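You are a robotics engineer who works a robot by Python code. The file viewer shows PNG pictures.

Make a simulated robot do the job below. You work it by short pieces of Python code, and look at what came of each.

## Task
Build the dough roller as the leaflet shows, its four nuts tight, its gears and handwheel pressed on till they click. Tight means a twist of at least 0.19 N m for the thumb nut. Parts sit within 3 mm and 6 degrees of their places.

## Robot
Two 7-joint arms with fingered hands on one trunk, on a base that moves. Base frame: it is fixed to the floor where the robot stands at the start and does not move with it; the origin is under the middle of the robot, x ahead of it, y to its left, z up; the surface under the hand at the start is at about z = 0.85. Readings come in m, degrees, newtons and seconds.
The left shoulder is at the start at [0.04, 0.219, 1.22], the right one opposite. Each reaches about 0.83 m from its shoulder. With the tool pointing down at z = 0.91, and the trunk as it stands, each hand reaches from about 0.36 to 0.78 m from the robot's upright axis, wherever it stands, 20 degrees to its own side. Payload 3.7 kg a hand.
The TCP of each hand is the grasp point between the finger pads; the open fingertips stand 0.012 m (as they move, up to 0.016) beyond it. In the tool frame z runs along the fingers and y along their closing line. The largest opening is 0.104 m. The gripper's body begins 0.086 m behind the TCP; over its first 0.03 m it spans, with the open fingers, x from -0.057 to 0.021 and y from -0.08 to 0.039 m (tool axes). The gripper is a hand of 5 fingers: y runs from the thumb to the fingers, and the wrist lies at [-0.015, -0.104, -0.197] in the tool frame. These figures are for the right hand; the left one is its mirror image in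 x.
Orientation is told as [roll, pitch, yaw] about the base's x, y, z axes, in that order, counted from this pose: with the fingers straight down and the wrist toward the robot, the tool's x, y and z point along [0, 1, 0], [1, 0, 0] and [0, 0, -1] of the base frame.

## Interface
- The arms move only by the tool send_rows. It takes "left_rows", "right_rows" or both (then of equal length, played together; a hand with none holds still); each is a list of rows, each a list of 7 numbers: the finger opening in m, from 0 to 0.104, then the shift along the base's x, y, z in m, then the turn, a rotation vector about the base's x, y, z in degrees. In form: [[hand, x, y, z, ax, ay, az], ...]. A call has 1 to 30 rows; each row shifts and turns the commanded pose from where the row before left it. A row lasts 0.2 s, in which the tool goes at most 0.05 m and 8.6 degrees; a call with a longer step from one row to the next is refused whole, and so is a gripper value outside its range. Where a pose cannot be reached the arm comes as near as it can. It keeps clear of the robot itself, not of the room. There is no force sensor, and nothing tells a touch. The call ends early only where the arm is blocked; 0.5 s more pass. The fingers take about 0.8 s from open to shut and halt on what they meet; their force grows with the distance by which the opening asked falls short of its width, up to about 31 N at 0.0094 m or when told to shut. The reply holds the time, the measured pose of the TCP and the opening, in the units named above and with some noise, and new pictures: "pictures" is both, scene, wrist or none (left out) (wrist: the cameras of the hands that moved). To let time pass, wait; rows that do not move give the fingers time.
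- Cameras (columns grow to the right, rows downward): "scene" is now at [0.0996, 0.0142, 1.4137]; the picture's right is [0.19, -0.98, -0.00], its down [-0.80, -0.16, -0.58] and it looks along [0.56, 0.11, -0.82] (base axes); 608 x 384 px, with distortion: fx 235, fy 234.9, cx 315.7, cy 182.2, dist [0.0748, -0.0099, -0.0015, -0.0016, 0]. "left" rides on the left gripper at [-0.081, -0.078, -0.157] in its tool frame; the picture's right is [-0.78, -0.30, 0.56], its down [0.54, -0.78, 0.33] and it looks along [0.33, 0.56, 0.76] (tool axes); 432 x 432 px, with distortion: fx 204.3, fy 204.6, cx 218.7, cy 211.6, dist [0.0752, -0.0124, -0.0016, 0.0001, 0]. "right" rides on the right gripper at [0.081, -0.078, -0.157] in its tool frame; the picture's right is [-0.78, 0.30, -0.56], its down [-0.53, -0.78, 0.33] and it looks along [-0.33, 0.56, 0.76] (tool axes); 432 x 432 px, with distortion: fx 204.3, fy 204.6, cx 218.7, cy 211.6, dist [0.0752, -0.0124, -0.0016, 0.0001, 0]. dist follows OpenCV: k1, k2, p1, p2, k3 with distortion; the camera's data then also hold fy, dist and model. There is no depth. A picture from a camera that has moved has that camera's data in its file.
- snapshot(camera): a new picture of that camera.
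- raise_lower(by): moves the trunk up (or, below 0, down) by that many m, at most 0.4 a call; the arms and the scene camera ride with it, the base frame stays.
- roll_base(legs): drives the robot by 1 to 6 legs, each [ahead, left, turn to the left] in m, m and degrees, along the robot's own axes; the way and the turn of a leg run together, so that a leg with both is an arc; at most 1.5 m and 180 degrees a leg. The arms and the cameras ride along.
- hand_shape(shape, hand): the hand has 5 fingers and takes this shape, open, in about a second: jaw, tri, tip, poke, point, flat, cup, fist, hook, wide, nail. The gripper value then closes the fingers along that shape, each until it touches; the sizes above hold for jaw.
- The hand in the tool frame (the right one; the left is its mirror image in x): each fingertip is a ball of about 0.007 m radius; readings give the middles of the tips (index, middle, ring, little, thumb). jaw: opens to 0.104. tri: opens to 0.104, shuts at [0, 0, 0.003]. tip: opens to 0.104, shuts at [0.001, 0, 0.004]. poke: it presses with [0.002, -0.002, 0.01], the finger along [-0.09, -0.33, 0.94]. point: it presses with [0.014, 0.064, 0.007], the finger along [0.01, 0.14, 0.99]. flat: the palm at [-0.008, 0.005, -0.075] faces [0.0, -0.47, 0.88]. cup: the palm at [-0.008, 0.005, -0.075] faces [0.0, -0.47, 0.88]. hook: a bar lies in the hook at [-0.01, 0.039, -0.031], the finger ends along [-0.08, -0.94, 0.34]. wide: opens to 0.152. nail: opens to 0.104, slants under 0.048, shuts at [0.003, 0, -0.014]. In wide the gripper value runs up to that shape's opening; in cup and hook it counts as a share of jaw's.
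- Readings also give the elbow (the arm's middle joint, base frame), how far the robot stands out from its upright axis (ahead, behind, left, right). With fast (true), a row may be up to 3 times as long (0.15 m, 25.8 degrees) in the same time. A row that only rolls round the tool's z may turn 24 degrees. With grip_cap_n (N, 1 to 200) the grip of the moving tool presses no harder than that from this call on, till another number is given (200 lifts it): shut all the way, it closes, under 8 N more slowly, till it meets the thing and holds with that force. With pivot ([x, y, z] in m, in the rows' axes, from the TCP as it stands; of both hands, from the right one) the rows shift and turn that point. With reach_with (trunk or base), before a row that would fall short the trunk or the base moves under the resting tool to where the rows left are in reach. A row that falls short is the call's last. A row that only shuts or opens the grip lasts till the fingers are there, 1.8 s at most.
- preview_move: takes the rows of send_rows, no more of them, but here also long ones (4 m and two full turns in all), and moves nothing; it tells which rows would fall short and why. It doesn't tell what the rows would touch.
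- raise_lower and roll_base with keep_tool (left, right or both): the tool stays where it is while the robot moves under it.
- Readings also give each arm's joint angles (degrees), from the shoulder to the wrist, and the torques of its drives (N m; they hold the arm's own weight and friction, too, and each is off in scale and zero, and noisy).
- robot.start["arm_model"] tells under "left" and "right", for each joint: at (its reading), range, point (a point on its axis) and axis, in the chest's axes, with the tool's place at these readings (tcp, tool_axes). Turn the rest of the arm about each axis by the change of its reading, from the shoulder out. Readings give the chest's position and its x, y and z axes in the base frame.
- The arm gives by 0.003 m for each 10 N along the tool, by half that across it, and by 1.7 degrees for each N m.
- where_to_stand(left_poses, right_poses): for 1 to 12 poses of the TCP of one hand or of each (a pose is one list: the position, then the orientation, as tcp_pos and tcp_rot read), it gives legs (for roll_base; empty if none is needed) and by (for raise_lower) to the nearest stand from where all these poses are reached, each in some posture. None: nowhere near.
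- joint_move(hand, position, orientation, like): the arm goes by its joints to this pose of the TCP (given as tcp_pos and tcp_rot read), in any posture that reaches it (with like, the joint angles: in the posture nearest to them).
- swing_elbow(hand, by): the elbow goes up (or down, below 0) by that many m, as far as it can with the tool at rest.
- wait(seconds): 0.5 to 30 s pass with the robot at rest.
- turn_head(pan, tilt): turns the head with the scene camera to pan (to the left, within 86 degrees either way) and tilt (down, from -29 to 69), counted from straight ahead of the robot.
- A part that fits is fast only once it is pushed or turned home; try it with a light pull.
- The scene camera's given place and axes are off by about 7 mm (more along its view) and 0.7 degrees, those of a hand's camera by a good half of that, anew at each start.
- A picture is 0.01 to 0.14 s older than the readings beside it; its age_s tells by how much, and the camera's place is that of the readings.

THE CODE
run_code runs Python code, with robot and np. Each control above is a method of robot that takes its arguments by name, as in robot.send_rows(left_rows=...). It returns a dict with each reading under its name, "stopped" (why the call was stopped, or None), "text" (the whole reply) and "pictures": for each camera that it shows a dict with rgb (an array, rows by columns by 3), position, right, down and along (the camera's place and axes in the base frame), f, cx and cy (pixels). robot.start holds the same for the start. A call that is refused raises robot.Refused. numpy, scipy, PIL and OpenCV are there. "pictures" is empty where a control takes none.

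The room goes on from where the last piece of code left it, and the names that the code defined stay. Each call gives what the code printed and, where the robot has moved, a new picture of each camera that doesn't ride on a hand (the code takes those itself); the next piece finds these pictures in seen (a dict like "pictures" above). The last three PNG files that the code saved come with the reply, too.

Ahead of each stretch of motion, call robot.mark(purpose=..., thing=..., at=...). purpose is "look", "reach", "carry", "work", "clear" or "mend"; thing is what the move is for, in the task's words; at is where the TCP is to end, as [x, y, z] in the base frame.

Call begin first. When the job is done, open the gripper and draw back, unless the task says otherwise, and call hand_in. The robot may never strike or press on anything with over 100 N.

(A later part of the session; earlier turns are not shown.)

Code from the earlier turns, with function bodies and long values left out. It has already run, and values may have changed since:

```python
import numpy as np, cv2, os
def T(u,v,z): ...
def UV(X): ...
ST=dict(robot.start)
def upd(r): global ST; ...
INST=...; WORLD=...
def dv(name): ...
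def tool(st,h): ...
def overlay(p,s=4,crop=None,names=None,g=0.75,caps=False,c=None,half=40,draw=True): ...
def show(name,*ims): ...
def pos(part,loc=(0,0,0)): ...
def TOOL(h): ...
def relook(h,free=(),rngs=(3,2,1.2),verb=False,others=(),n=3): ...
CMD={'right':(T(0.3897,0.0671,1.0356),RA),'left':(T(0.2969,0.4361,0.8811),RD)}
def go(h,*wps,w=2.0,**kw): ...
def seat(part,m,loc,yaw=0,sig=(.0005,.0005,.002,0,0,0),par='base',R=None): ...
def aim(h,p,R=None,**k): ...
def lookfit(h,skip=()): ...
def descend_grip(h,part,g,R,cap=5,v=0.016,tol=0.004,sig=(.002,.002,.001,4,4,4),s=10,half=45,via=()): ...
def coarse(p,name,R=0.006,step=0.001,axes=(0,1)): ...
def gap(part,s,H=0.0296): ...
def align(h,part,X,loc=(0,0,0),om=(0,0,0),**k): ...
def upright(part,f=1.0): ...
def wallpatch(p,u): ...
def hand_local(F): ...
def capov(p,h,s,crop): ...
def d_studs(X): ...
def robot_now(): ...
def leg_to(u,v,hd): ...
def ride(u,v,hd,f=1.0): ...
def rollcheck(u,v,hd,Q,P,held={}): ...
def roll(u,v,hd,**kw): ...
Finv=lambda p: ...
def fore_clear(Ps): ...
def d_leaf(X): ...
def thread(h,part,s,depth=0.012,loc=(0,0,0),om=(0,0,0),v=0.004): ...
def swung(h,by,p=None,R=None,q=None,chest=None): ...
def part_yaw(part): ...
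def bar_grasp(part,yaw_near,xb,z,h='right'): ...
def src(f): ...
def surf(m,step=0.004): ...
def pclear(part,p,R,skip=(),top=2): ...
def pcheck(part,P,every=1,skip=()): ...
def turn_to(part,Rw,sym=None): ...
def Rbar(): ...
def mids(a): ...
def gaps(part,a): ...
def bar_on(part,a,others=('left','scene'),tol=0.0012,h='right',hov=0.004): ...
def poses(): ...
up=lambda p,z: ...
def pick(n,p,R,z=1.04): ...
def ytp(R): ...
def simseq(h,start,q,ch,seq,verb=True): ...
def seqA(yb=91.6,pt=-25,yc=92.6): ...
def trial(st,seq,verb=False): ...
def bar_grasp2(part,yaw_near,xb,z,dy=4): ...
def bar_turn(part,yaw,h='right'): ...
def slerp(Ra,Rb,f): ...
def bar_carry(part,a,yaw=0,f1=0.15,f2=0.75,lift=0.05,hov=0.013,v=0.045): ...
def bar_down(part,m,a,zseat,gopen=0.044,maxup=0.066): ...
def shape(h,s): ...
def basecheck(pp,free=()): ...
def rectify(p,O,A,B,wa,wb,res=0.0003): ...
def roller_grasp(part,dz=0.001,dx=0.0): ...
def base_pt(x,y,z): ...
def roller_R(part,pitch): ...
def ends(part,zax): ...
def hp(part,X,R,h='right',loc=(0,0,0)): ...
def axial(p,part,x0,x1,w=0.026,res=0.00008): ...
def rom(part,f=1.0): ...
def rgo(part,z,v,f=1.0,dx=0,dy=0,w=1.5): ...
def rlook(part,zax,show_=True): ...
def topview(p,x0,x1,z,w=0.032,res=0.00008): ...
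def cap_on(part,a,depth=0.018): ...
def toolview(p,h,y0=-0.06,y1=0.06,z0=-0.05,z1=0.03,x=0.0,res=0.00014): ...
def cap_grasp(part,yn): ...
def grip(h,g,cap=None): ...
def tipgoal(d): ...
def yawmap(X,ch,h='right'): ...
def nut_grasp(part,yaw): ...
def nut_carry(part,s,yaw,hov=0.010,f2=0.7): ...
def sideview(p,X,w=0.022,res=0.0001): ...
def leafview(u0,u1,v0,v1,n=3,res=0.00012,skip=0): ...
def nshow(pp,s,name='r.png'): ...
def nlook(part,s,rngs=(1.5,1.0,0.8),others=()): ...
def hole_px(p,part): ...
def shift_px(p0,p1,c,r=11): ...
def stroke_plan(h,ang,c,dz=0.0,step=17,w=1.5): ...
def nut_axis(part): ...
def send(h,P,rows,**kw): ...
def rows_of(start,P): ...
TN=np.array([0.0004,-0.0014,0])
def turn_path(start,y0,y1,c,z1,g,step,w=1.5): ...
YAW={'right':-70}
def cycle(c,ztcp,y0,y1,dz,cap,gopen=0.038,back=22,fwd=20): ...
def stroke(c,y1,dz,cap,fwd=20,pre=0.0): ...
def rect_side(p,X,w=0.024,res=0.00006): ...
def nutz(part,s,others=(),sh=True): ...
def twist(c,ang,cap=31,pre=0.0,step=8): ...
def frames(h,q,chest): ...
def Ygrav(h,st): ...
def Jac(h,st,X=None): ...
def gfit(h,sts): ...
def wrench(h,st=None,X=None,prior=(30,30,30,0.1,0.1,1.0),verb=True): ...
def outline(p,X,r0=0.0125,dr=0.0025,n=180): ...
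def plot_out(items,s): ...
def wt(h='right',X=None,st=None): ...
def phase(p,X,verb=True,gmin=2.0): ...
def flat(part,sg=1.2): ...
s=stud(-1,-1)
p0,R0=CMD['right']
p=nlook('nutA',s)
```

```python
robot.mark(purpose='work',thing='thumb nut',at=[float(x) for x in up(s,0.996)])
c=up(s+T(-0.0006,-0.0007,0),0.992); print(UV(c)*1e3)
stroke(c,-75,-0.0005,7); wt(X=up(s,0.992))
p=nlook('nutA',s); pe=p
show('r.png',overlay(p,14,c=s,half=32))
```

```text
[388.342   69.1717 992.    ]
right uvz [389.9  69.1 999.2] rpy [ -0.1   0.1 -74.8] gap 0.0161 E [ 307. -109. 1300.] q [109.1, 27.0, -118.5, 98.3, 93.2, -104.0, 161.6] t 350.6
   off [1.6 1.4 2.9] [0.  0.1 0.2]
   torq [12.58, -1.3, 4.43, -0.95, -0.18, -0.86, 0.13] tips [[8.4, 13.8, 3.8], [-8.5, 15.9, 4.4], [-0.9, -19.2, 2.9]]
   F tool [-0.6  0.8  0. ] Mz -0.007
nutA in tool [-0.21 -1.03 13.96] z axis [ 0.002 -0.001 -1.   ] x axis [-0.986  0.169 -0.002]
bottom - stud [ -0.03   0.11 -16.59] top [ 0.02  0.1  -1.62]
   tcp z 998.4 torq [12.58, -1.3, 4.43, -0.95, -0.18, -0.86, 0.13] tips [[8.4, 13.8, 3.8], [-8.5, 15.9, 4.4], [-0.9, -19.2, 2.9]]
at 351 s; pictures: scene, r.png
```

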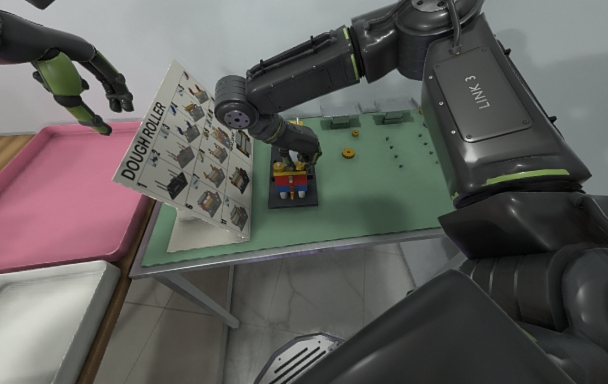

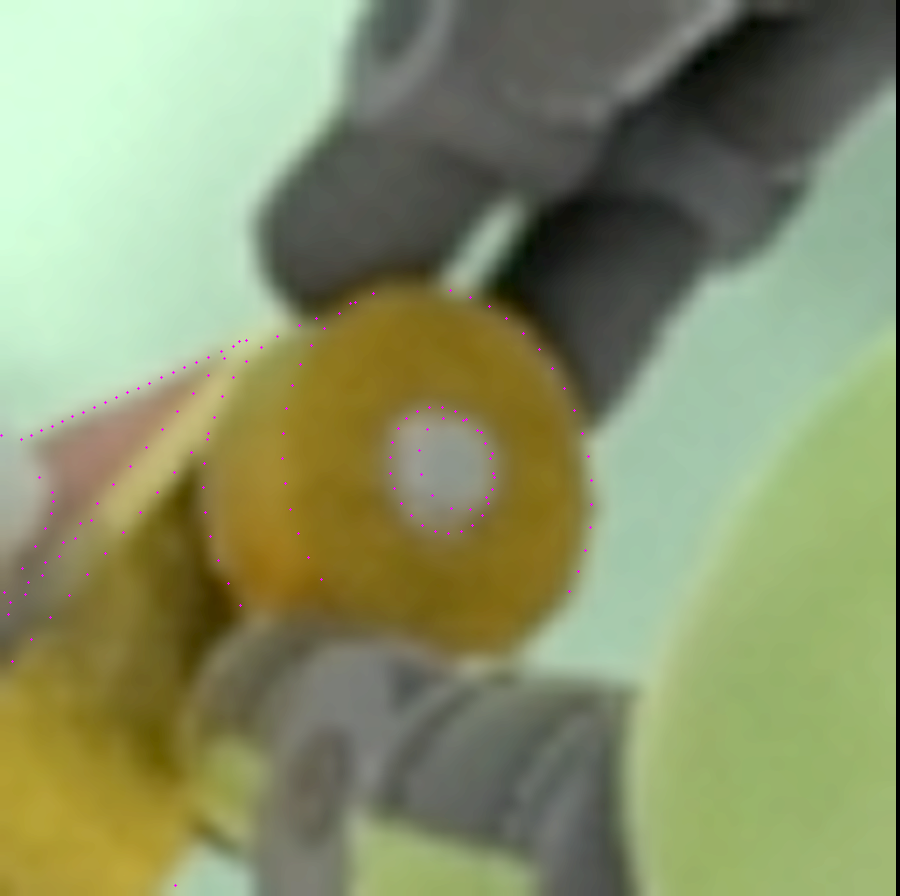

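```python
def onstud(part,a,b,z=-0.016): seat(part,'nut',(a*dv('sl')/2,b*dv('sw')/2,dv('sH')+z),0,sig=(.0002,.0002,.003,0,0,0))
def nutcycle(part,c,z,y0,y1,cap=9,dz=-0.001):
    cycle(c,z,y0,y1,0,cap,gopen=0.032); I=INST[WORLD[part]]; I['t0']=I['t'].copy(); pa=nutz(part,s,sh=False); phase(pa,pos(part,(0,0,0.015)))
    stroke(c,y1,dz,cap); w=wt(X=up(s,0.992)); return pa,w
onstud('nutA',-1,-1,-0.0163)
pa1,w=nutcycle('nutA',c,0.9975,202,-75)
pa2,w=nutcycle('nutA',c,0.9965,202,-75) if np.linalg.norm(w[:2])<5 else (pa1,w)
p=nutz('nutA',s,sh=False)
show('r.png',*[overlay(x,10,c=s,half=28,draw=False,g=0.6) for x in (pa1,pa2,p)])
```

```text
right uvz [387.6  69.8 998.6] rpy [  -0.1   -0.3 -157.9] gap 0.0308 E [ 316. -120. 1245.] q [96.6, 30.2, -105.2, 70.5, 122.8, -109.8, -139.5] t 355.2
   off [0.7 0.8 1.1] [-0.1  0.3  0.1]
nut in tool [ 1.4 -1.3 13.6] z -16.28 d [-0.2  0.7 -0.2]
phase 8.4 amp 0.13 arc 134 rms 0.10
right uvz [389.9  69.1 998.5] rpy [  0.1  -0.1 -74.9] gap 0.0165 E [ 307. -106. 1300.] q [109.1, 26.9, -118.7, 98.7, 93.1, -103.9, 162.0] t 359.6
   off [1.6 1.4 2. ] [-0.  -0.1  0.1]
   torq [12.8, -0.99, 4.6, -1.36, -0.24, -0.74, 0.1] tips [[9.5, 13.2, 4.1], [-9.5, 13.5, 3.1], [0.9, -19.6, 3.2]]
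   F tool [ 0.   0.5 -0.1] Mz 0.015
right uvz [387.9  70.7 997.8] rpy [   0.    -0.3 -157.9] gap 0.0319 E [ 315. -122. 1241.] q [96.4, 30.2, -105.5, 70.5, 122.7, -109.5, -139.6] t 364.3
   off [1.  1.6 1.3] [-0.2  0.3  0.1]
nut in tool [ 0.4 -1.6 12. ] z -17.12 d [-0.  -0.4 -0.9]
phase 6.7 amp 0.16 arc 126 rms 0.13
right uvz [390.3  68.8 997.3] rpy [ -0.1  -0.2 -74.9] gap 0.0133 E [ 308. -109. 1295.] q [107.9, 27.3, -117.4, 98.2, 92.3, -105.0, 161.7] t 368.8
   off [2.  1.1 1.8] [-0.2  0.   0.1]
   torq [13.61, -2.0, 4.8, -0.85, -0.34, -0.44, 0.19] tips [[8.6, 13.3, 4.3], [-8.9, 13.1, 3.8], [-2.1, -18.5, 3.6]]
   F tool [ 0.6 -0.9  0. ] Mz -0.031
nut in tool [ 0.2 -1.5 13.6] z -18.23 d [-1.1 -0.6 -0.3]
at 369 s; pictures: scene, r.png
```

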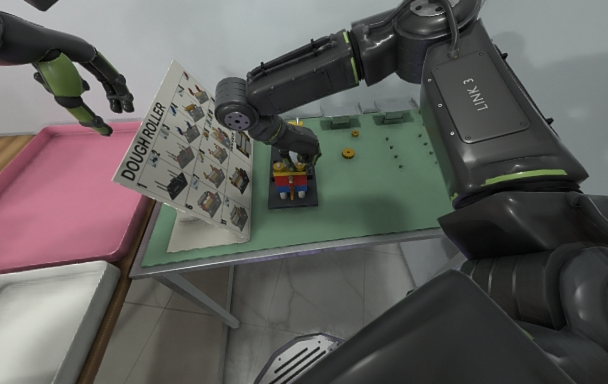

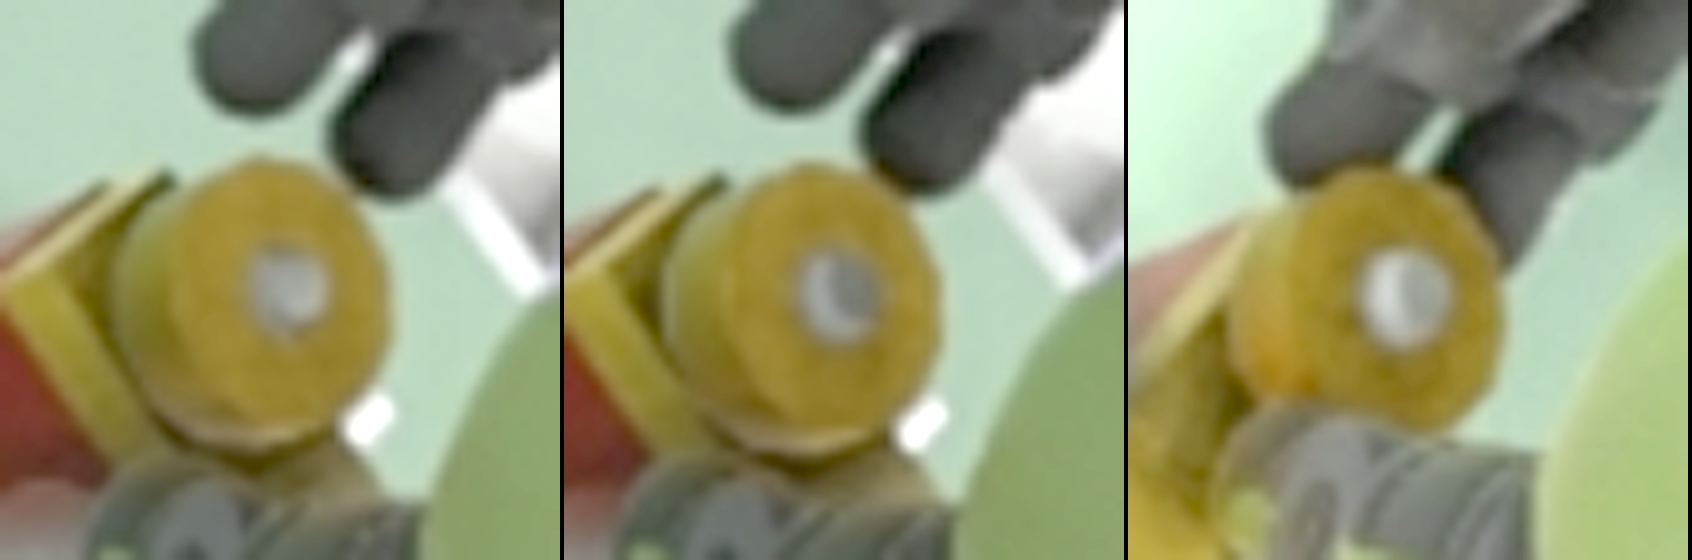

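```python
pa3,w=nutcycle('nutA',c,0.9958,202,-20,dz=-0.0007)
p=nutz('nutA',s,sh=False)
show('r.png',*[overlay(x,10,c=s,half=28,draw=False,g=0.6) for x in (pa2,pa3,p)])
```

```text
right uvz [388.   69.4 995.8] rpy [  -0.2   -0.1 -157.7] gap 0.0337 E [ 315. -119. 1241.] q [96.5, 30.2, -105.7, 70.6, 122.7, -109.2, -139.9] t 373.3
   off [1.1 0.4 0. ] [0.1 0.2 0.3]
nut in tool [ 0.7 -0.9 12.5] z -17.82 d [-0.2  0.1 -0.6]
phase 12.7 amp 0.15 arc 106 rms 0.11
right uvz [391.7  73.4 995.8] rpy [  0.4   0.  -19.9] gap 0.0163 E [ 295. -195. 1265.] q [103.4, 43.9, -109.3, 120.9, 60.3, -94.1, 119.5] t 377.6
   off [2.1 5.  0.7] [ 0.4 -0.1  0.1]
   torq [10.68, 0.81, 3.46, -0.04, -0.35, -1.75, -0.01] tips [[8.6, 11.5, 3.9], [-9.2, 14.4, 4.3], [1.7, -18.3, 2.4]]
   F tool [-6.1  2.3  0.1] Mz -0.046
nut in tool [-2.7 -0.7 14.4] z -19.17 d [-1.  -1.   0.2]
at 378 s; pictures: scene, r.png
```

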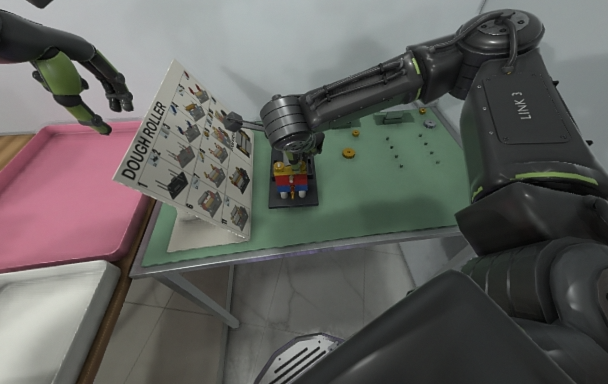

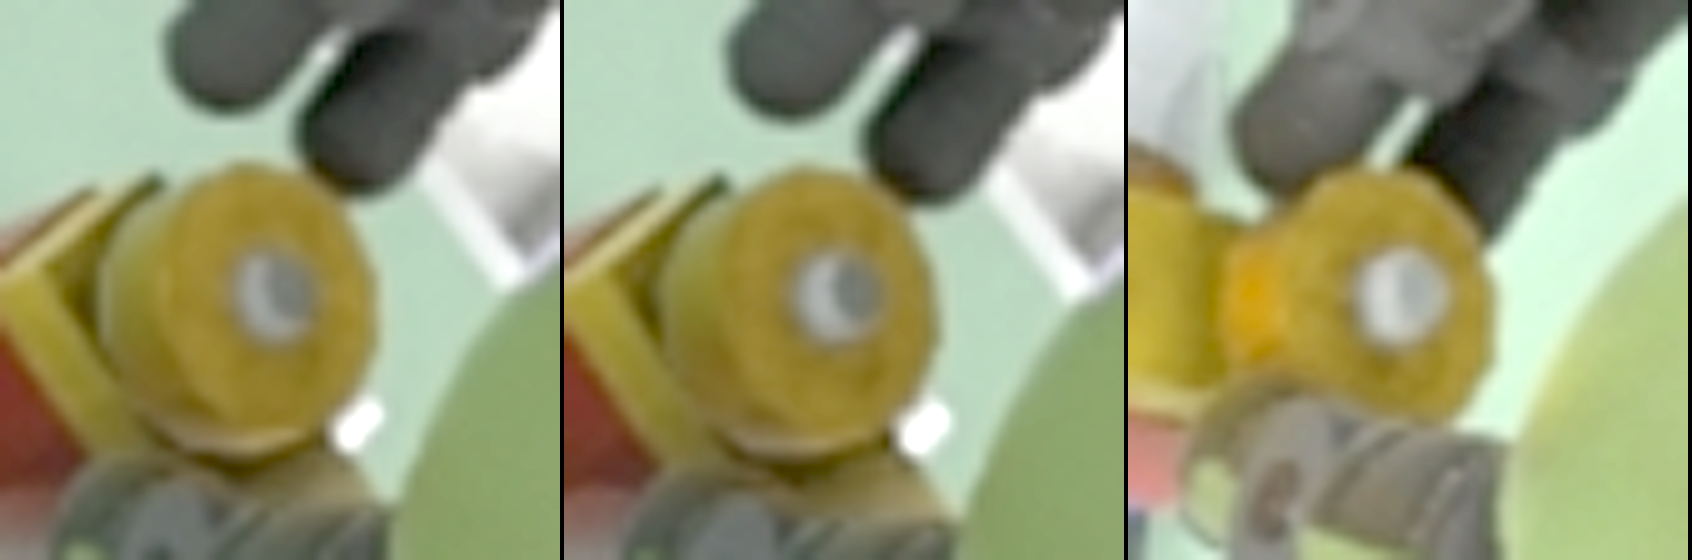

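```python
def nstate(part,sh=None):
    p=relook('right',[],rngs=(4,3,2,1.2)); a,B=TOOL('right'); print('   nut in tool',(B.T@(pos(part)-a)*1e3).round(1),end=' '); phase(p,s+[0,0,-0.0043]); return p
def fixnut(part):
    I=INST[WORLD[part]]; I['t'][2]=I['t0'][2]=dv('sH')-0.0193; I['sig'][2]=0.0005
fixnut('nutA')
grip('right',0.032); wt(X=up(s,0.992)); po=nstate('nutA')
c=up(CMD['right'][0]+CMD['right'][1]@TN,0.992)
twist(c,-22,cap=20,step=8); wt(X=up(s,0.992)); p1=nstate('nutA')
show('r.png',*[overlay(x,10,c=s,half=28,draw=False,g=0.6) for x in (po,p1)])
```

```text
right uvz [390.7  68.5 995.9] rpy [ -0.1  -0.1 -19.9] gap 0.0317 E [ 296. -198. 1260.] q [103.4, 44.0, -109.4, 120.9, 60.4, -94.3, 119.2] t 378.9
   tips [[0.0095, 0.0229, 0.0044], [-0.0089, 0.0225, 0.0044], [-0.0251, -0.0063, -0.0569], [-0.0367, -0.0077, -0.0636], [0.0003, -0.0256, 0.0025]]
   F tool [-0.3 -0.7 -1.2] Mz 0.016
   nut in tool [ 1.3 -1.6 13.5] phase 19.9 amp 0.17 arc 146 rms 0.08
right uvz [389.2  67.8 995.7] rpy [ -0.2  -0.1 -42. ] gap 0.0145 E [ 307. -157. 1267.] q [102.4, 36.9, -108.9, 113.1, 70.1, -103.7, 137.7] t 381.2
   off [ 0.1 -0.1  0.6] [-0.2  0.  -0. ]
   torq [13.2, -1.83, 5.77, -1.06, -1.1, -0.57, 0.33] tips [[8.0, 13.8, 4.1], [-9.5, 11.0, 3.1], [0.3, -19.0, 3.0]]
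   F tool [ 2.   1.3 -1.5] Mz -0.113
   nut in tool [ 1.5 -1.2 13.5] phase 26.5 amp 0.13 arc 60 rms 0.06
at 381 s; pictures: scene, r.png
```

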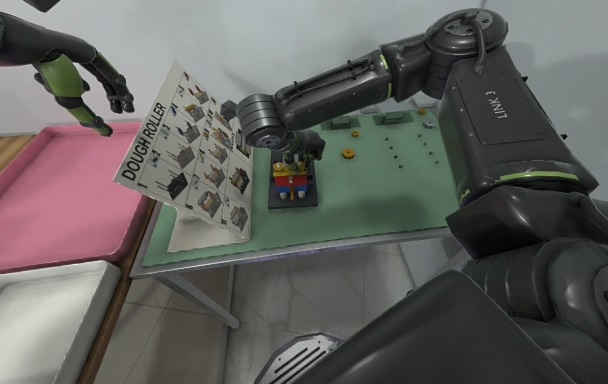

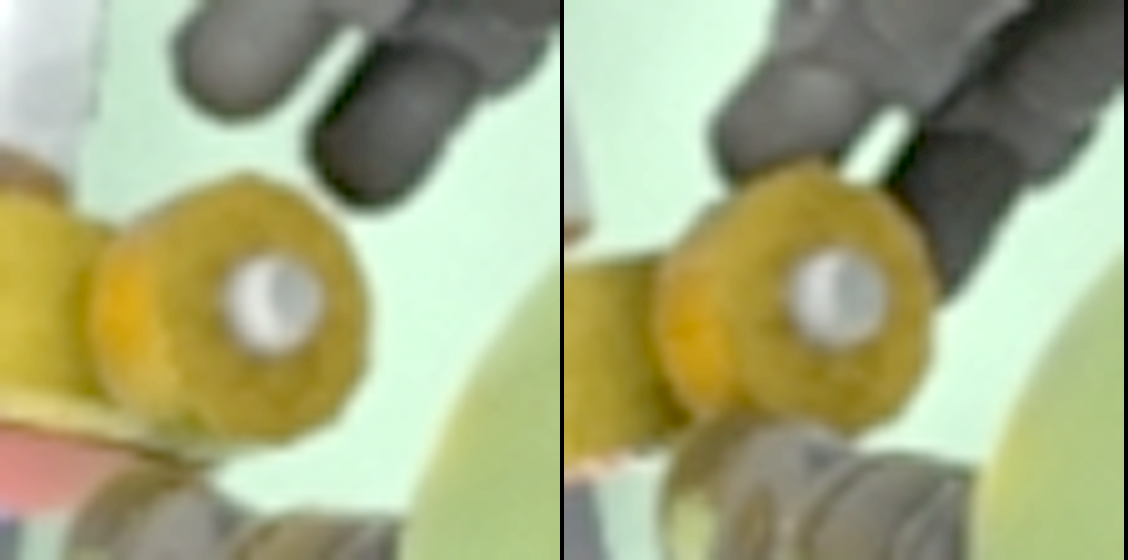

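```python
twist(c,-20,cap=20,step=8); wt(X=up(s,0.992)); p2=nstate('nutA')
show('r.png',*[overlay(x,10,c=s,half=28,draw=False,g=0.6) for x in (p1,p2)])
```

```text
right uvz [388.5  67.8 995.7] rpy [ -0.2   0.  -61.8] gap 0.0144 E [ 310. -124. 1283.] q [105.4, 30.8, -113.8, 104.5, 82.9, -105.1, 153.3] t 382.3
   off [-0.2  0.1  0.6] [-0.1  0.2  0.2]
   torq [13.47, -0.44, 5.38, -2.03, -1.39, -0.4, 0.41] tips [[8.0, 13.8, 4.1], [-9.2, 12.4, 3.3], [0.3, -19.0, 3.0]]
   F tool [4.8 1.6 0.1] Mz -0.098
   nut in tool [ 1.9 -1.1 13.1] phase 6.6 amp 0.18 arc 60 rms 0.04
at 383 s; pictures: scene, r.png
```

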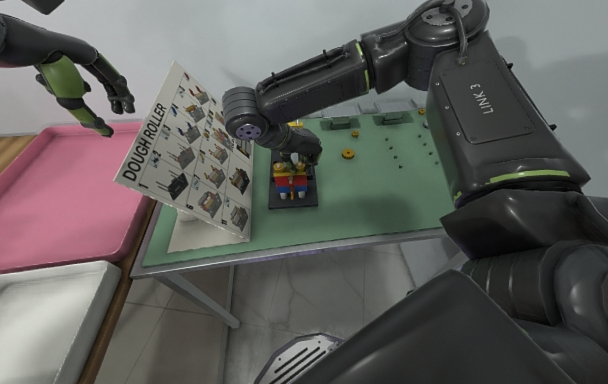

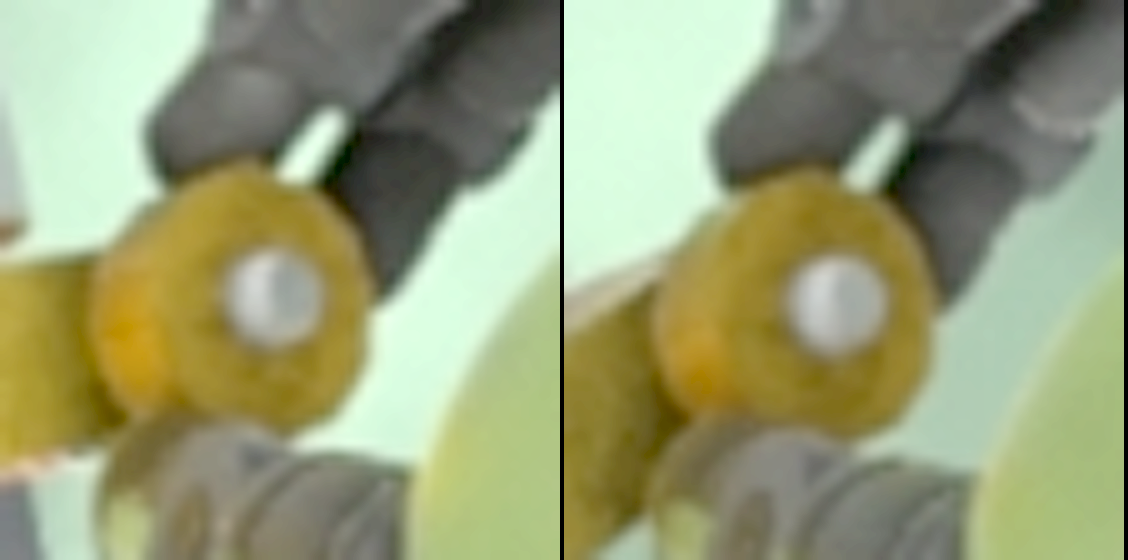

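```python
c=up(s+T(-0.0006,-0.0007,0),0.992)
cycle(c,0.9950,50,0,0,20,gopen=0.032); wt(X=up(s,0.992)); po=nstate('nutA')
twist(c,-36,cap=20,step=9); wt(X=up(s,0.992)); p1=nstate('nutA')
show('r.png',*[overlay(x,10,c=s,half=28,draw=False,g=0.6) for x in (po,p1)])
```

```text
right uvz [389.7  70.6 996.8] rpy [ 0.  -0.1 50.1] gap 0.0313 E [ 241. -289. 1270.] q [114.8, 62.2, -123.3, 120.0, 71.9, -42.7, 37.6] t 385.8
   off [0.1 0.6 1.8] [ 0.1 -0.1  0.1]
   F tool [-0.3  0.4  0.5] Mz -0.010
   nut in tool [ 1.2 -1.8 13.9] phase: too few 2
right uvz [392.1  69.2 995.5] rpy [ 0.4  0.1 14.1] gap 0.0146 E [ 266. -251. 1276.] q [110.8, 54.6, -119.1, 125.6, 54.1, -67.6, 88.5] t 388.1
   off [2.3 0.1 0.5] [0.3 0.3 0.1]
   torq [10.54, -2.7, 5.24, -0.26, -0.47, -0.1, 0.11] tips [[10.1, 11.0, 3.7], [-8.7, 11.5, 4.3], [-1.7, -19.6, 2.3]]
   F tool [-1.  -1.  -1.1] Mz -0.017
   nut in tool [ 0.9 -2.  13.6] phase 15.2 amp 0.11 arc 70 rms 0.05
at 388 s; pictures: scene, r.png
```

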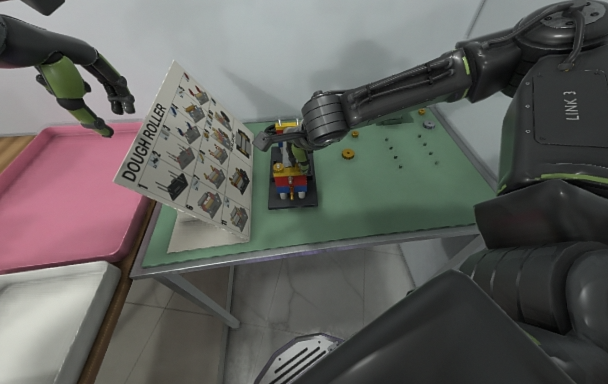

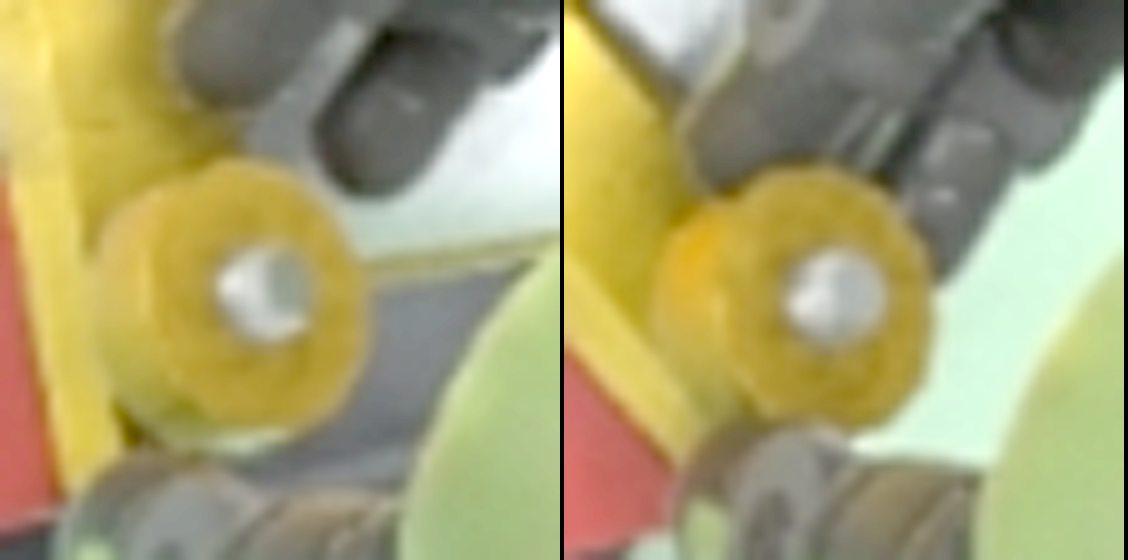

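```python
ims=[]
while YAW['right']>-60:
    twist(c,-40 if YAW['right']>-30 else -75-YAW['right'],cap=20,step=14); w=wt(X=up(s,0.992)); p1=nstate('nutA'); ims.append(overlay(p1,10,c=s,half=28,draw=False,g=0.6))
    if w[5]<-0.15 or np.linalg.norm(w[:2])>6: break
show('r.png',*ims); print(YAW)
```

```text
right uvz [389.1  68.5 995. ] rpy [ -0.1  -0.1 -25.9] gap 0.0136 E [ 298. -180. 1282.] q [107.2, 40.5, -114.6, 119.1, 64.5, -93.8, 126.3] t 389.4
   off [-0.3  0.3  0. ] [-0.1 -0.1  0.1]
   torq [11.27, -1.86, 5.16, -0.41, -0.58, -0.1, 0.2] tips [[11.2, 12.1, 3.8], [-9.8, 11.2, 4.1], [-2.4, -19.1, 2.0]]
   F tool [ 1.1 -0.1  0.8] Mz -0.049
   nut in tool [ 1.4 -1.7 13.4] phase 11.1 amp 0.19 arc 78 rms 0.04
right uvz [386.   66.4 995.5] rpy [ -0.3  -0.2 -65.6] gap 0.0122 E [ 310. -118. 1288.] q [106.6, 29.6, -115.5, 103.0, 85.9, -104.7, 156.1] t 390.7
   off [-2.5 -1.3  0.5] [-0.3  0.1  0.4]
   torq [14.1, -2.47, 6.64, -2.09, -1.19, 0.43, 0.49] tips [[13.2, 12.5, 3.8], [-7.5, 8.8, 2.5], [-5.0, -16.7, 2.1]]
   F tool [ 5.7 -3.4 -0.6] Mz -0.237
   nut in tool [ 3.9 -2.4 13.2] phase 24.1 amp 0.10 arc 60 rms 0.05
{'right': -66}
at 391 s; pictures: scene, r.png
```

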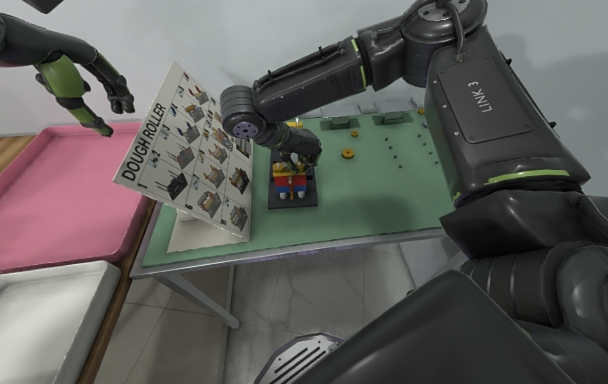

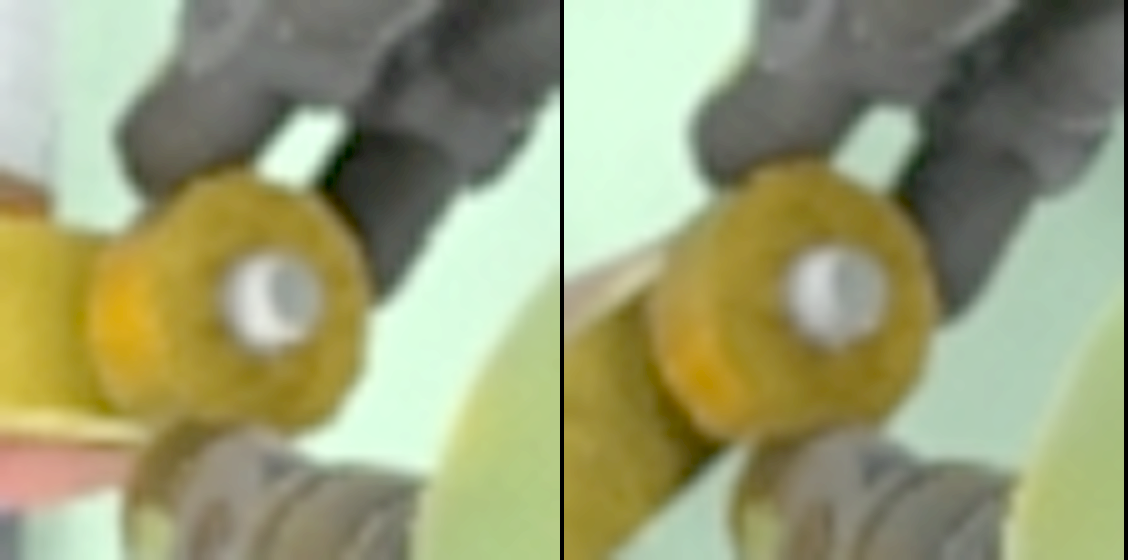

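```python
cycle(c,0.9950,0,0,0,20,gopen=0.032); wt(X=up(s,0.992)); po=nstate('nutA'); ims=[overlay(po,10,c=s,half=28,draw=False,g=0.6)]
for ang in (-22,-12):
    twist(c,ang,cap=20,step=8); w=wt(X=up(s,0.992)); p1=nstate('nutA'); ims.append(overlay(p1,10,c=s,half=28,draw=False,g=0.6))
    if w[5]<-0.33 or np.linalg.norm(w[:2])>8: break
show('r.png',*ims); print(YAW)
```

```text
right uvz [390.4  70.3 995. ] rpy [0.  0.  0.5] gap 0.0334 E [ 277. -223. 1297.] q [114.3, 47.7, -123.3, 125.0, 56.6, -75.0, 105.3] t 393.0
   off [0.7 1.6 0. ] [-0.   0.   0.5]
<string>:40: RuntimeWarning: divide by zero encountered in divide
<string>:40: RuntimeWarning: invalid value encountered in divide
   F tool [ 0.2 -0.1 -1.6] Mz -0.069
   nut in tool [ 0.8 -1.4 13.2] phase 26.7 amp 0.14 arc 138 rms 0.05
right uvz [391.   68.4 996.5] rpy [ -0.1   0.  -21.8] gap 0.0136 E [ 294. -183. 1298.] q [111.3, 40.4, -119.6, 120.3, 64.4, -88.7, 124.5] t 395.1
   off [1.5 0.1 1.5] [-0.1  0.   0.2]
   torq [10.57, -1.86, 4.81, 0.59, -0.05, -0.25, 0.21] tips [[9.5, 11.6, 4.4], [-7.4, 12.1, 3.8], [-4.2, -19.3, 3.1]]
   F tool [-0.8 -2.4 -0. ] Mz -0.154
   nut in tool [ 1.4 -2.  13.7] phase 25.7 amp 0.11 arc 76 rms 0.05
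right uvz [390.5  67.2 996.1] rpy [ -0.2   0.  -33.5] gap 0.013 E [ 299. -160. 1298.] q [110.4, 36.5, -118.8, 116.2, 70.4, -93.7, 133.6] t 396.2
   off [ 1.2 -0.9  1.1] [-0.2  0.1  0.5]
   torq [12.26, -2.83, 5.57, -0.94, -0.72, 0.12, 0.37] tips [[9.1, 13.2, 3.6], [-9.4, 11.9, 3.4], [-4.2, -17.6, 1.6]]
   F tool [ 2.9 -1.1  0.1] Mz -0.188
   nut in tool [ 2.  -1.9 13.2] phase 17.1 amp 0.10 arc 66 rms 0.05
{'right': -34}
at 396 s; pictures: scene, r.png
```

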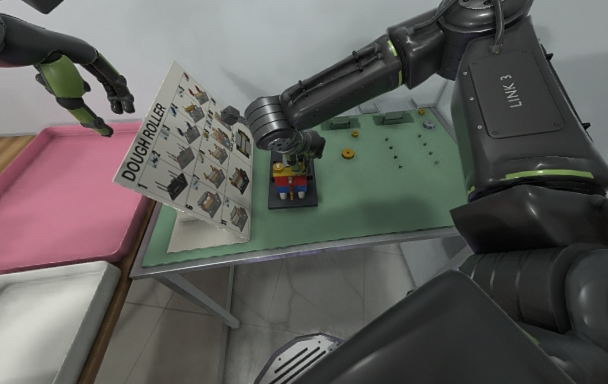

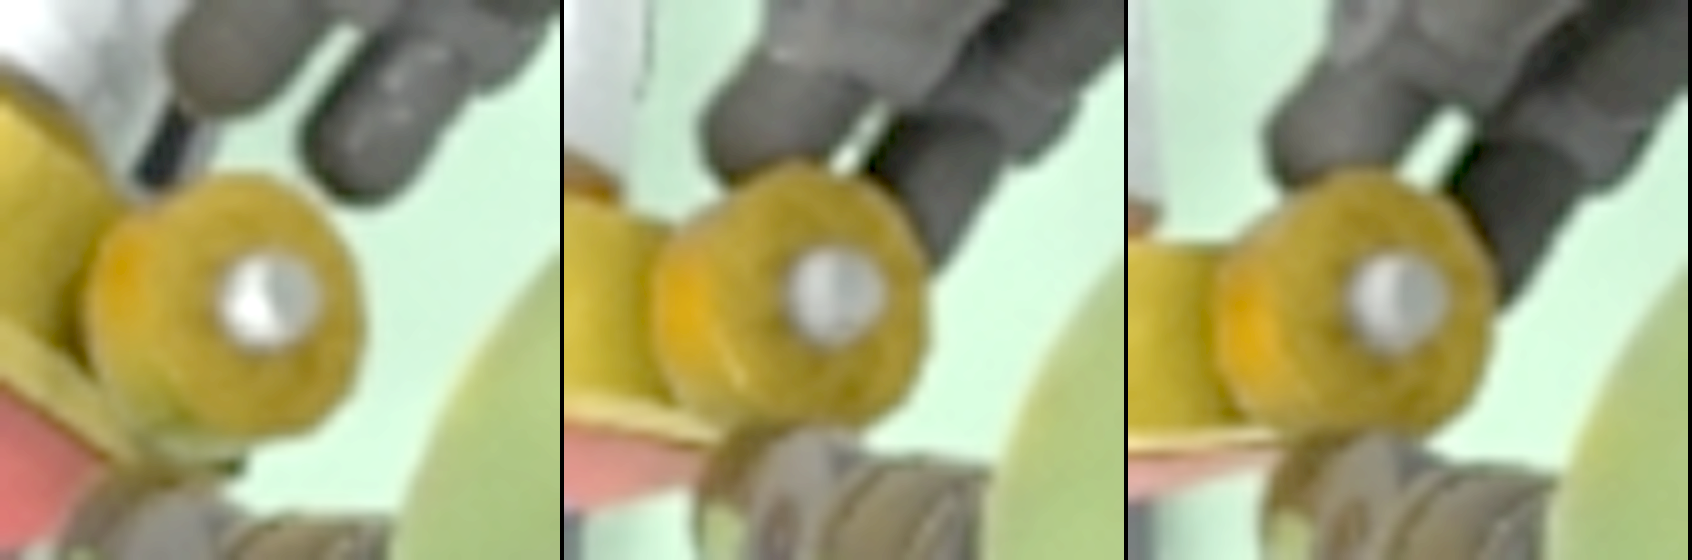

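```python
ims=[]
for ang in (-15,-15):
    twist(c,ang,cap=20,step=8); w=wt(X=up(s,0.992)); p1=nstate('nutA'); ims.append(overlay(p1,10,c=s,half=28,draw=False,g=0.6))
    if w[5]<-0.33 or np.linalg.norm(w[:2])>7: break
show('r.png',*ims); print(YAW)
```

```text
right uvz [390.2  67.6 995.8] rpy [  0.1   0.  -48.4] gap 0.0131 E [ 305. -139. 1297.] q [109.6, 32.8, -117.9, 110.7, 77.9, -98.7, 144.7] t 397.3
   off [ 1.2 -0.2  0.8] [ 0.1 -0.1  0.6]
   torq [12.65, -1.46, 5.01, -0.92, -0.37, -0.07, 0.31] tips [[10.1, 11.7, 4.0], [-9.2, 12.6, 3.6], [1.2, -19.4, 3.4]]
   F tool [ 1.4 -1.2  0.8] Mz -0.201
   nut in tool [ 1.4 -1.8 13.5] phase 12.6 amp 0.11 arc 62 rms 0.07
right uvz [389.7  68.1 995.6] rpy [ -0.1   0.  -63.4] gap 0.013 E [ 308. -125. 1292.] q [107.3, 29.8, -115.9, 103.9, 85.2, -103.8, 154.5] t 398.3
   off [1.2 0.4 0.6] [-0.1  0.1  0.6]
   torq [12.83, -1.56, 5.21, -0.44, -0.38, -0.25, 0.46] tips [[10.1, 11.7, 4.0], [-9.2, 12.6, 3.6], [0.2, -18.9, 3.6]]
   F tool [ 1.2 -1.5  0.5] Mz -0.329
   nut in tool [ 1.1 -1.4 13.2] phase 6.0 amp 0.13 arc 66 rms 0.10
{'right': -64}
at 398 s; pictures: scene, r.png
```

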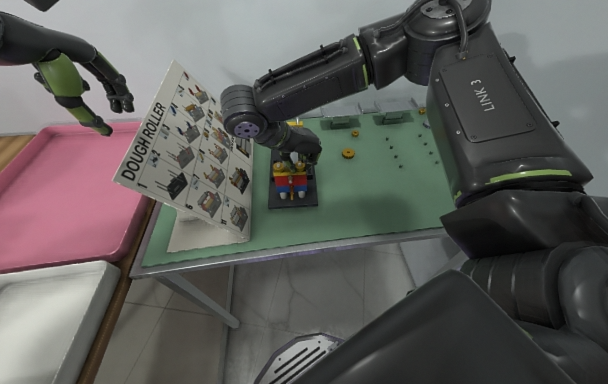

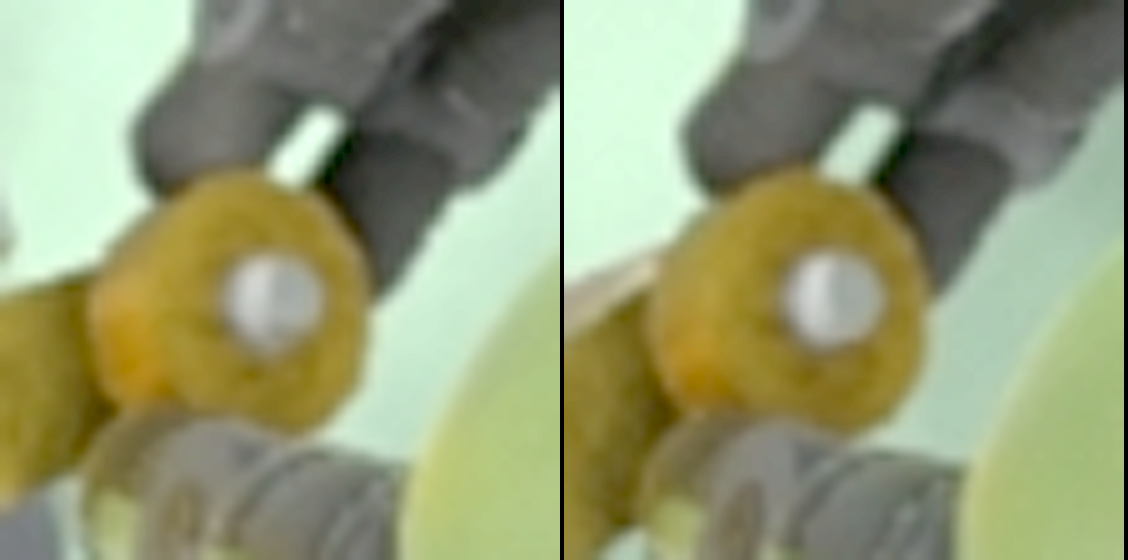

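```python
twist(c,-13,cap=20,step=8); w=wt(X=up(s,0.992)); p1=nstate('nutA'); show('r.png',overlay(p1,10,c=s,half=28,draw=False,g=0.6))
```

```text
right uvz [387.2  67.7 994.5] rpy [ -0.4  -0.1 -76.4] gap 0.0123 E [ 309. -106. 1298.] q [108.2, 26.9, -118.4, 97.7, 93.6, -104.3, 162.7] t 399.4
   off [-1.   0.  -0.5] [-0.2  0.3  0.6]
   torq [13.89, -1.94, 5.46, -1.34, -0.53, 0.03, 0.31] tips [[10.1, 11.7, 4.0], [-7.5, 11.1, 4.9], [2.9, -19.2, 2.7]]
   F tool [ 2.3 -2.7  0.1] Mz -0.149
   nut in tool [ 3.1 -2.1 12.9] phase 2.6 amp 0.13 arc 74 rms 0.07
at 399 s; pictures: scene, r.png
```

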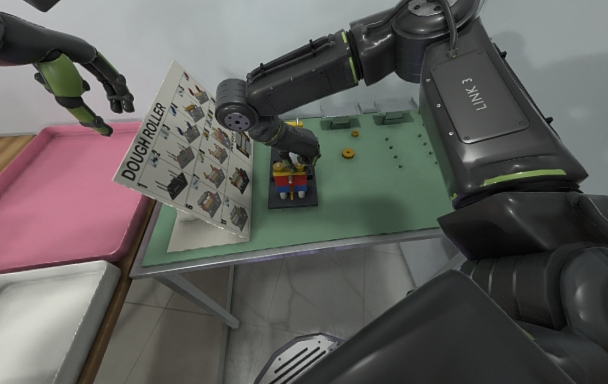

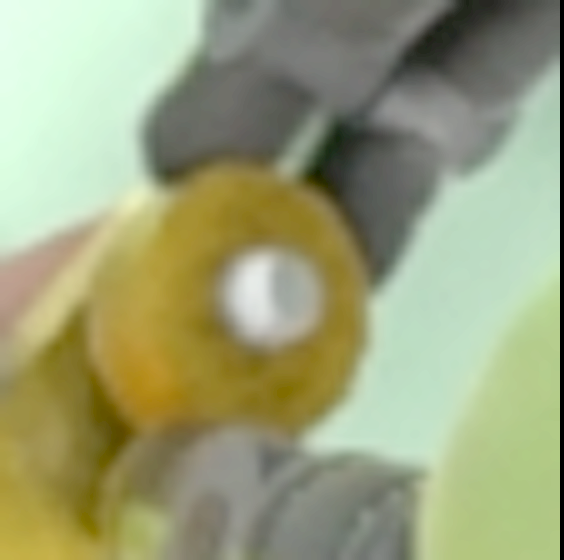

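```python
cycle(c,0.9950,5,0,0,20,gopen=0.032); wt(X=up(s,0.992)); po=nstate('nutA'); ims=[overlay(po,10,c=s,half=28,draw=False,g=0.6)]
for ang in (-26,-14):
    twist(c,ang,cap=22,step=8); w=wt(X=up(s,0.992)); p1=nstate('nutA'); ims.append(overlay(p1,10,c=s,half=28,draw=False,g=0.6))
    if w[5]<-0.36 or np.linalg.norm(w[:2])>8: break
show('r.png',*ims); print(YAW)
```

```text
right uvz [391.3  69.  995.5] rpy [-0.3  0.3  5.4] gap 0.0323 E [ 274. -232. 1297.] q [114.5, 49.5, -123.5, 125.2, 55.9, -71.8, 99.7] t 401.9
   off [1.5 0.1 0.5] [-0.4  0.2  0.4]
   F tool [-0.4 -1.  -1.6] Mz -0.085
   nut in tool [ 1.3 -1.8 13.5] phase 8.0 amp 0.13 arc 116 rms 0.07
right uvz [391.1  69.4 995.3] rpy [  0.3  -0.1 -20.6] gap 0.0121 E [ 295. -181. 1301.] q [111.5, 40.6, -120.3, 120.7, 63.6, -87.5, 124.2] t 404.0
   off [1.6 1.1 0.3] [ 0.3 -0.2  0.4]
   torq [11.59, -1.38, 4.25, 0.35, 0.1, -0.64, 0.09] tips [[10.2, 10.9, 3.6], [-11.0, 11.8, 4.2], [-4.0, -19.4, 3.2]]
   F tool [-2.9 -2.2 -1.2] Mz -0.094
   nut in tool [-0.6 -1.8 13.3] phase 5.0 amp 0.15 arc 78 rms 0.07
right uvz [393.1  69.5 995.2] rpy [  0.3  -0.2 -34.4] gap 0.0121 E [ 302. -160. 1297.] q [109.6, 36.7, -118.0, 116.1, 69.7, -94.3, 134.6] t 405.1
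   off [3.9 1.4 0.2] [ 0.2 -0.3  0.6]
   torq [11.08, -1.94, 3.91, 0.67, 0.59, -0.98, 0.11] tips [[7.5, 11.6, 4.8], [-9.0, 12.5, 4.2], [-6.0, -19.1, 2.3]]
   F tool [-4.7 -2.4 -0.7] Mz -0.232
   nut in tool [-1.3 -2.7 13.5] phase 3.2 amp 0.13 arc 74 rms 0.06
{'right': -35}
at 405 s; pictures: scene, r.png
```

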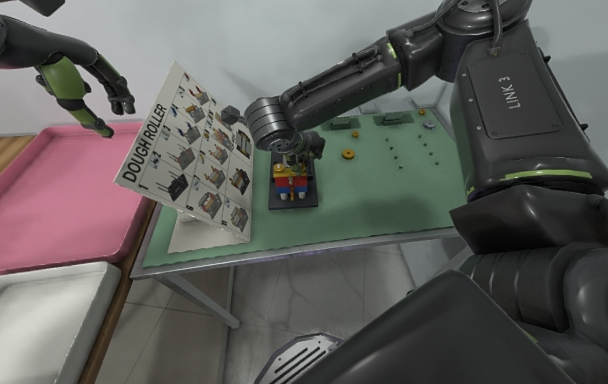

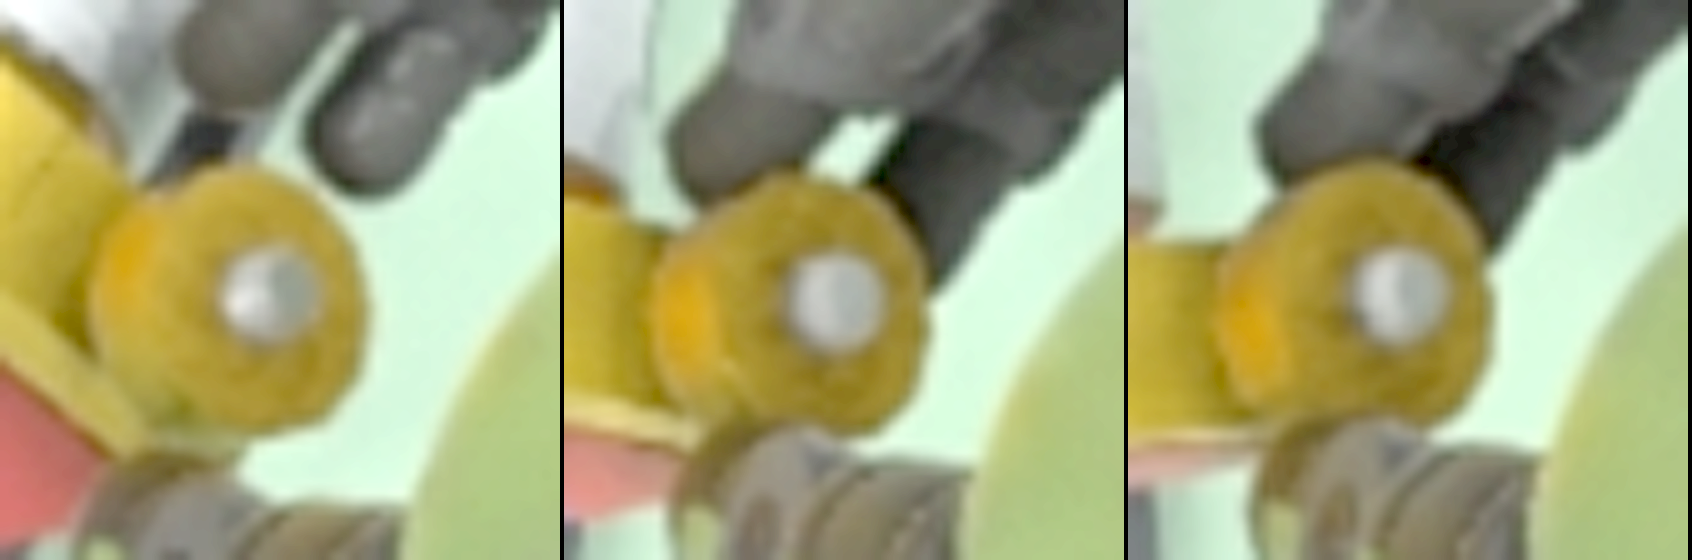

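```python
def avgw(n=2):
    L=[ST]+[upd(robot.wait(seconds=0.5)) for i in range(n)]; W=[wrench('right',x,X=up(s,0.992),verb=False) for x in L]; a,B=tool(ST,'right')
    print('   Mz',[round(w[5],3) for w in W],'Fx',[round((B.T@w[:3])[0],1) for w in W],'lag',[round((x['right_tcp_rot'][2]-9.7-YAW['right']+180)%360-180,2) for x in L],'thumb',[round(x['right_fingertips'][4][0]*1e3,1) for x in L],'J7',[x['right_joint torques'][6] for x in L]); return np.mean(W,0)
twist(c,-12,cap=22,step=8); p1=nstate('nutA'); w=avgw(); show('r.png',overlay(p1,10,c=s,half=28,draw=False,g=0.6))
```

```text
right uvz [386.3  64.4 995.3] rpy [ -0.5  -0.3 -46.8] gap 0.0096 E [ 304. -143. 1295.] q [108.9, 33.3, -117.5, 111.5, 76.8, -99.0, 143.3] t 406.2
   off [-2.7 -3.4  0.3] [-0.6  0.1  0.2]
   torq [13.59, -3.81, 6.55, -2.27, -1.78, 1.0, 0.56] tips [[12.6, 11.9, 5.3], [-9.2, 6.3, 1.8], [-0.8, -18.1, 2.5]]
   nut in tool [ 5.8 -1.9 13.5] phase 0.0 amp 0.14 arc 60 rms 0.03
   Mz [np.float64(-0.162), np.float64(-0.118), np.float64(-0.151)] Fx [np.float64(9.3), np.float64(9.9), np.float64(10.3)] lag [0.2, 0.3, 0.3] thumb [-0.8, -0.8, -0.8] J7 [0.56, 0.54, 0.59]
at 407 s; pictures: scene, r.png
```

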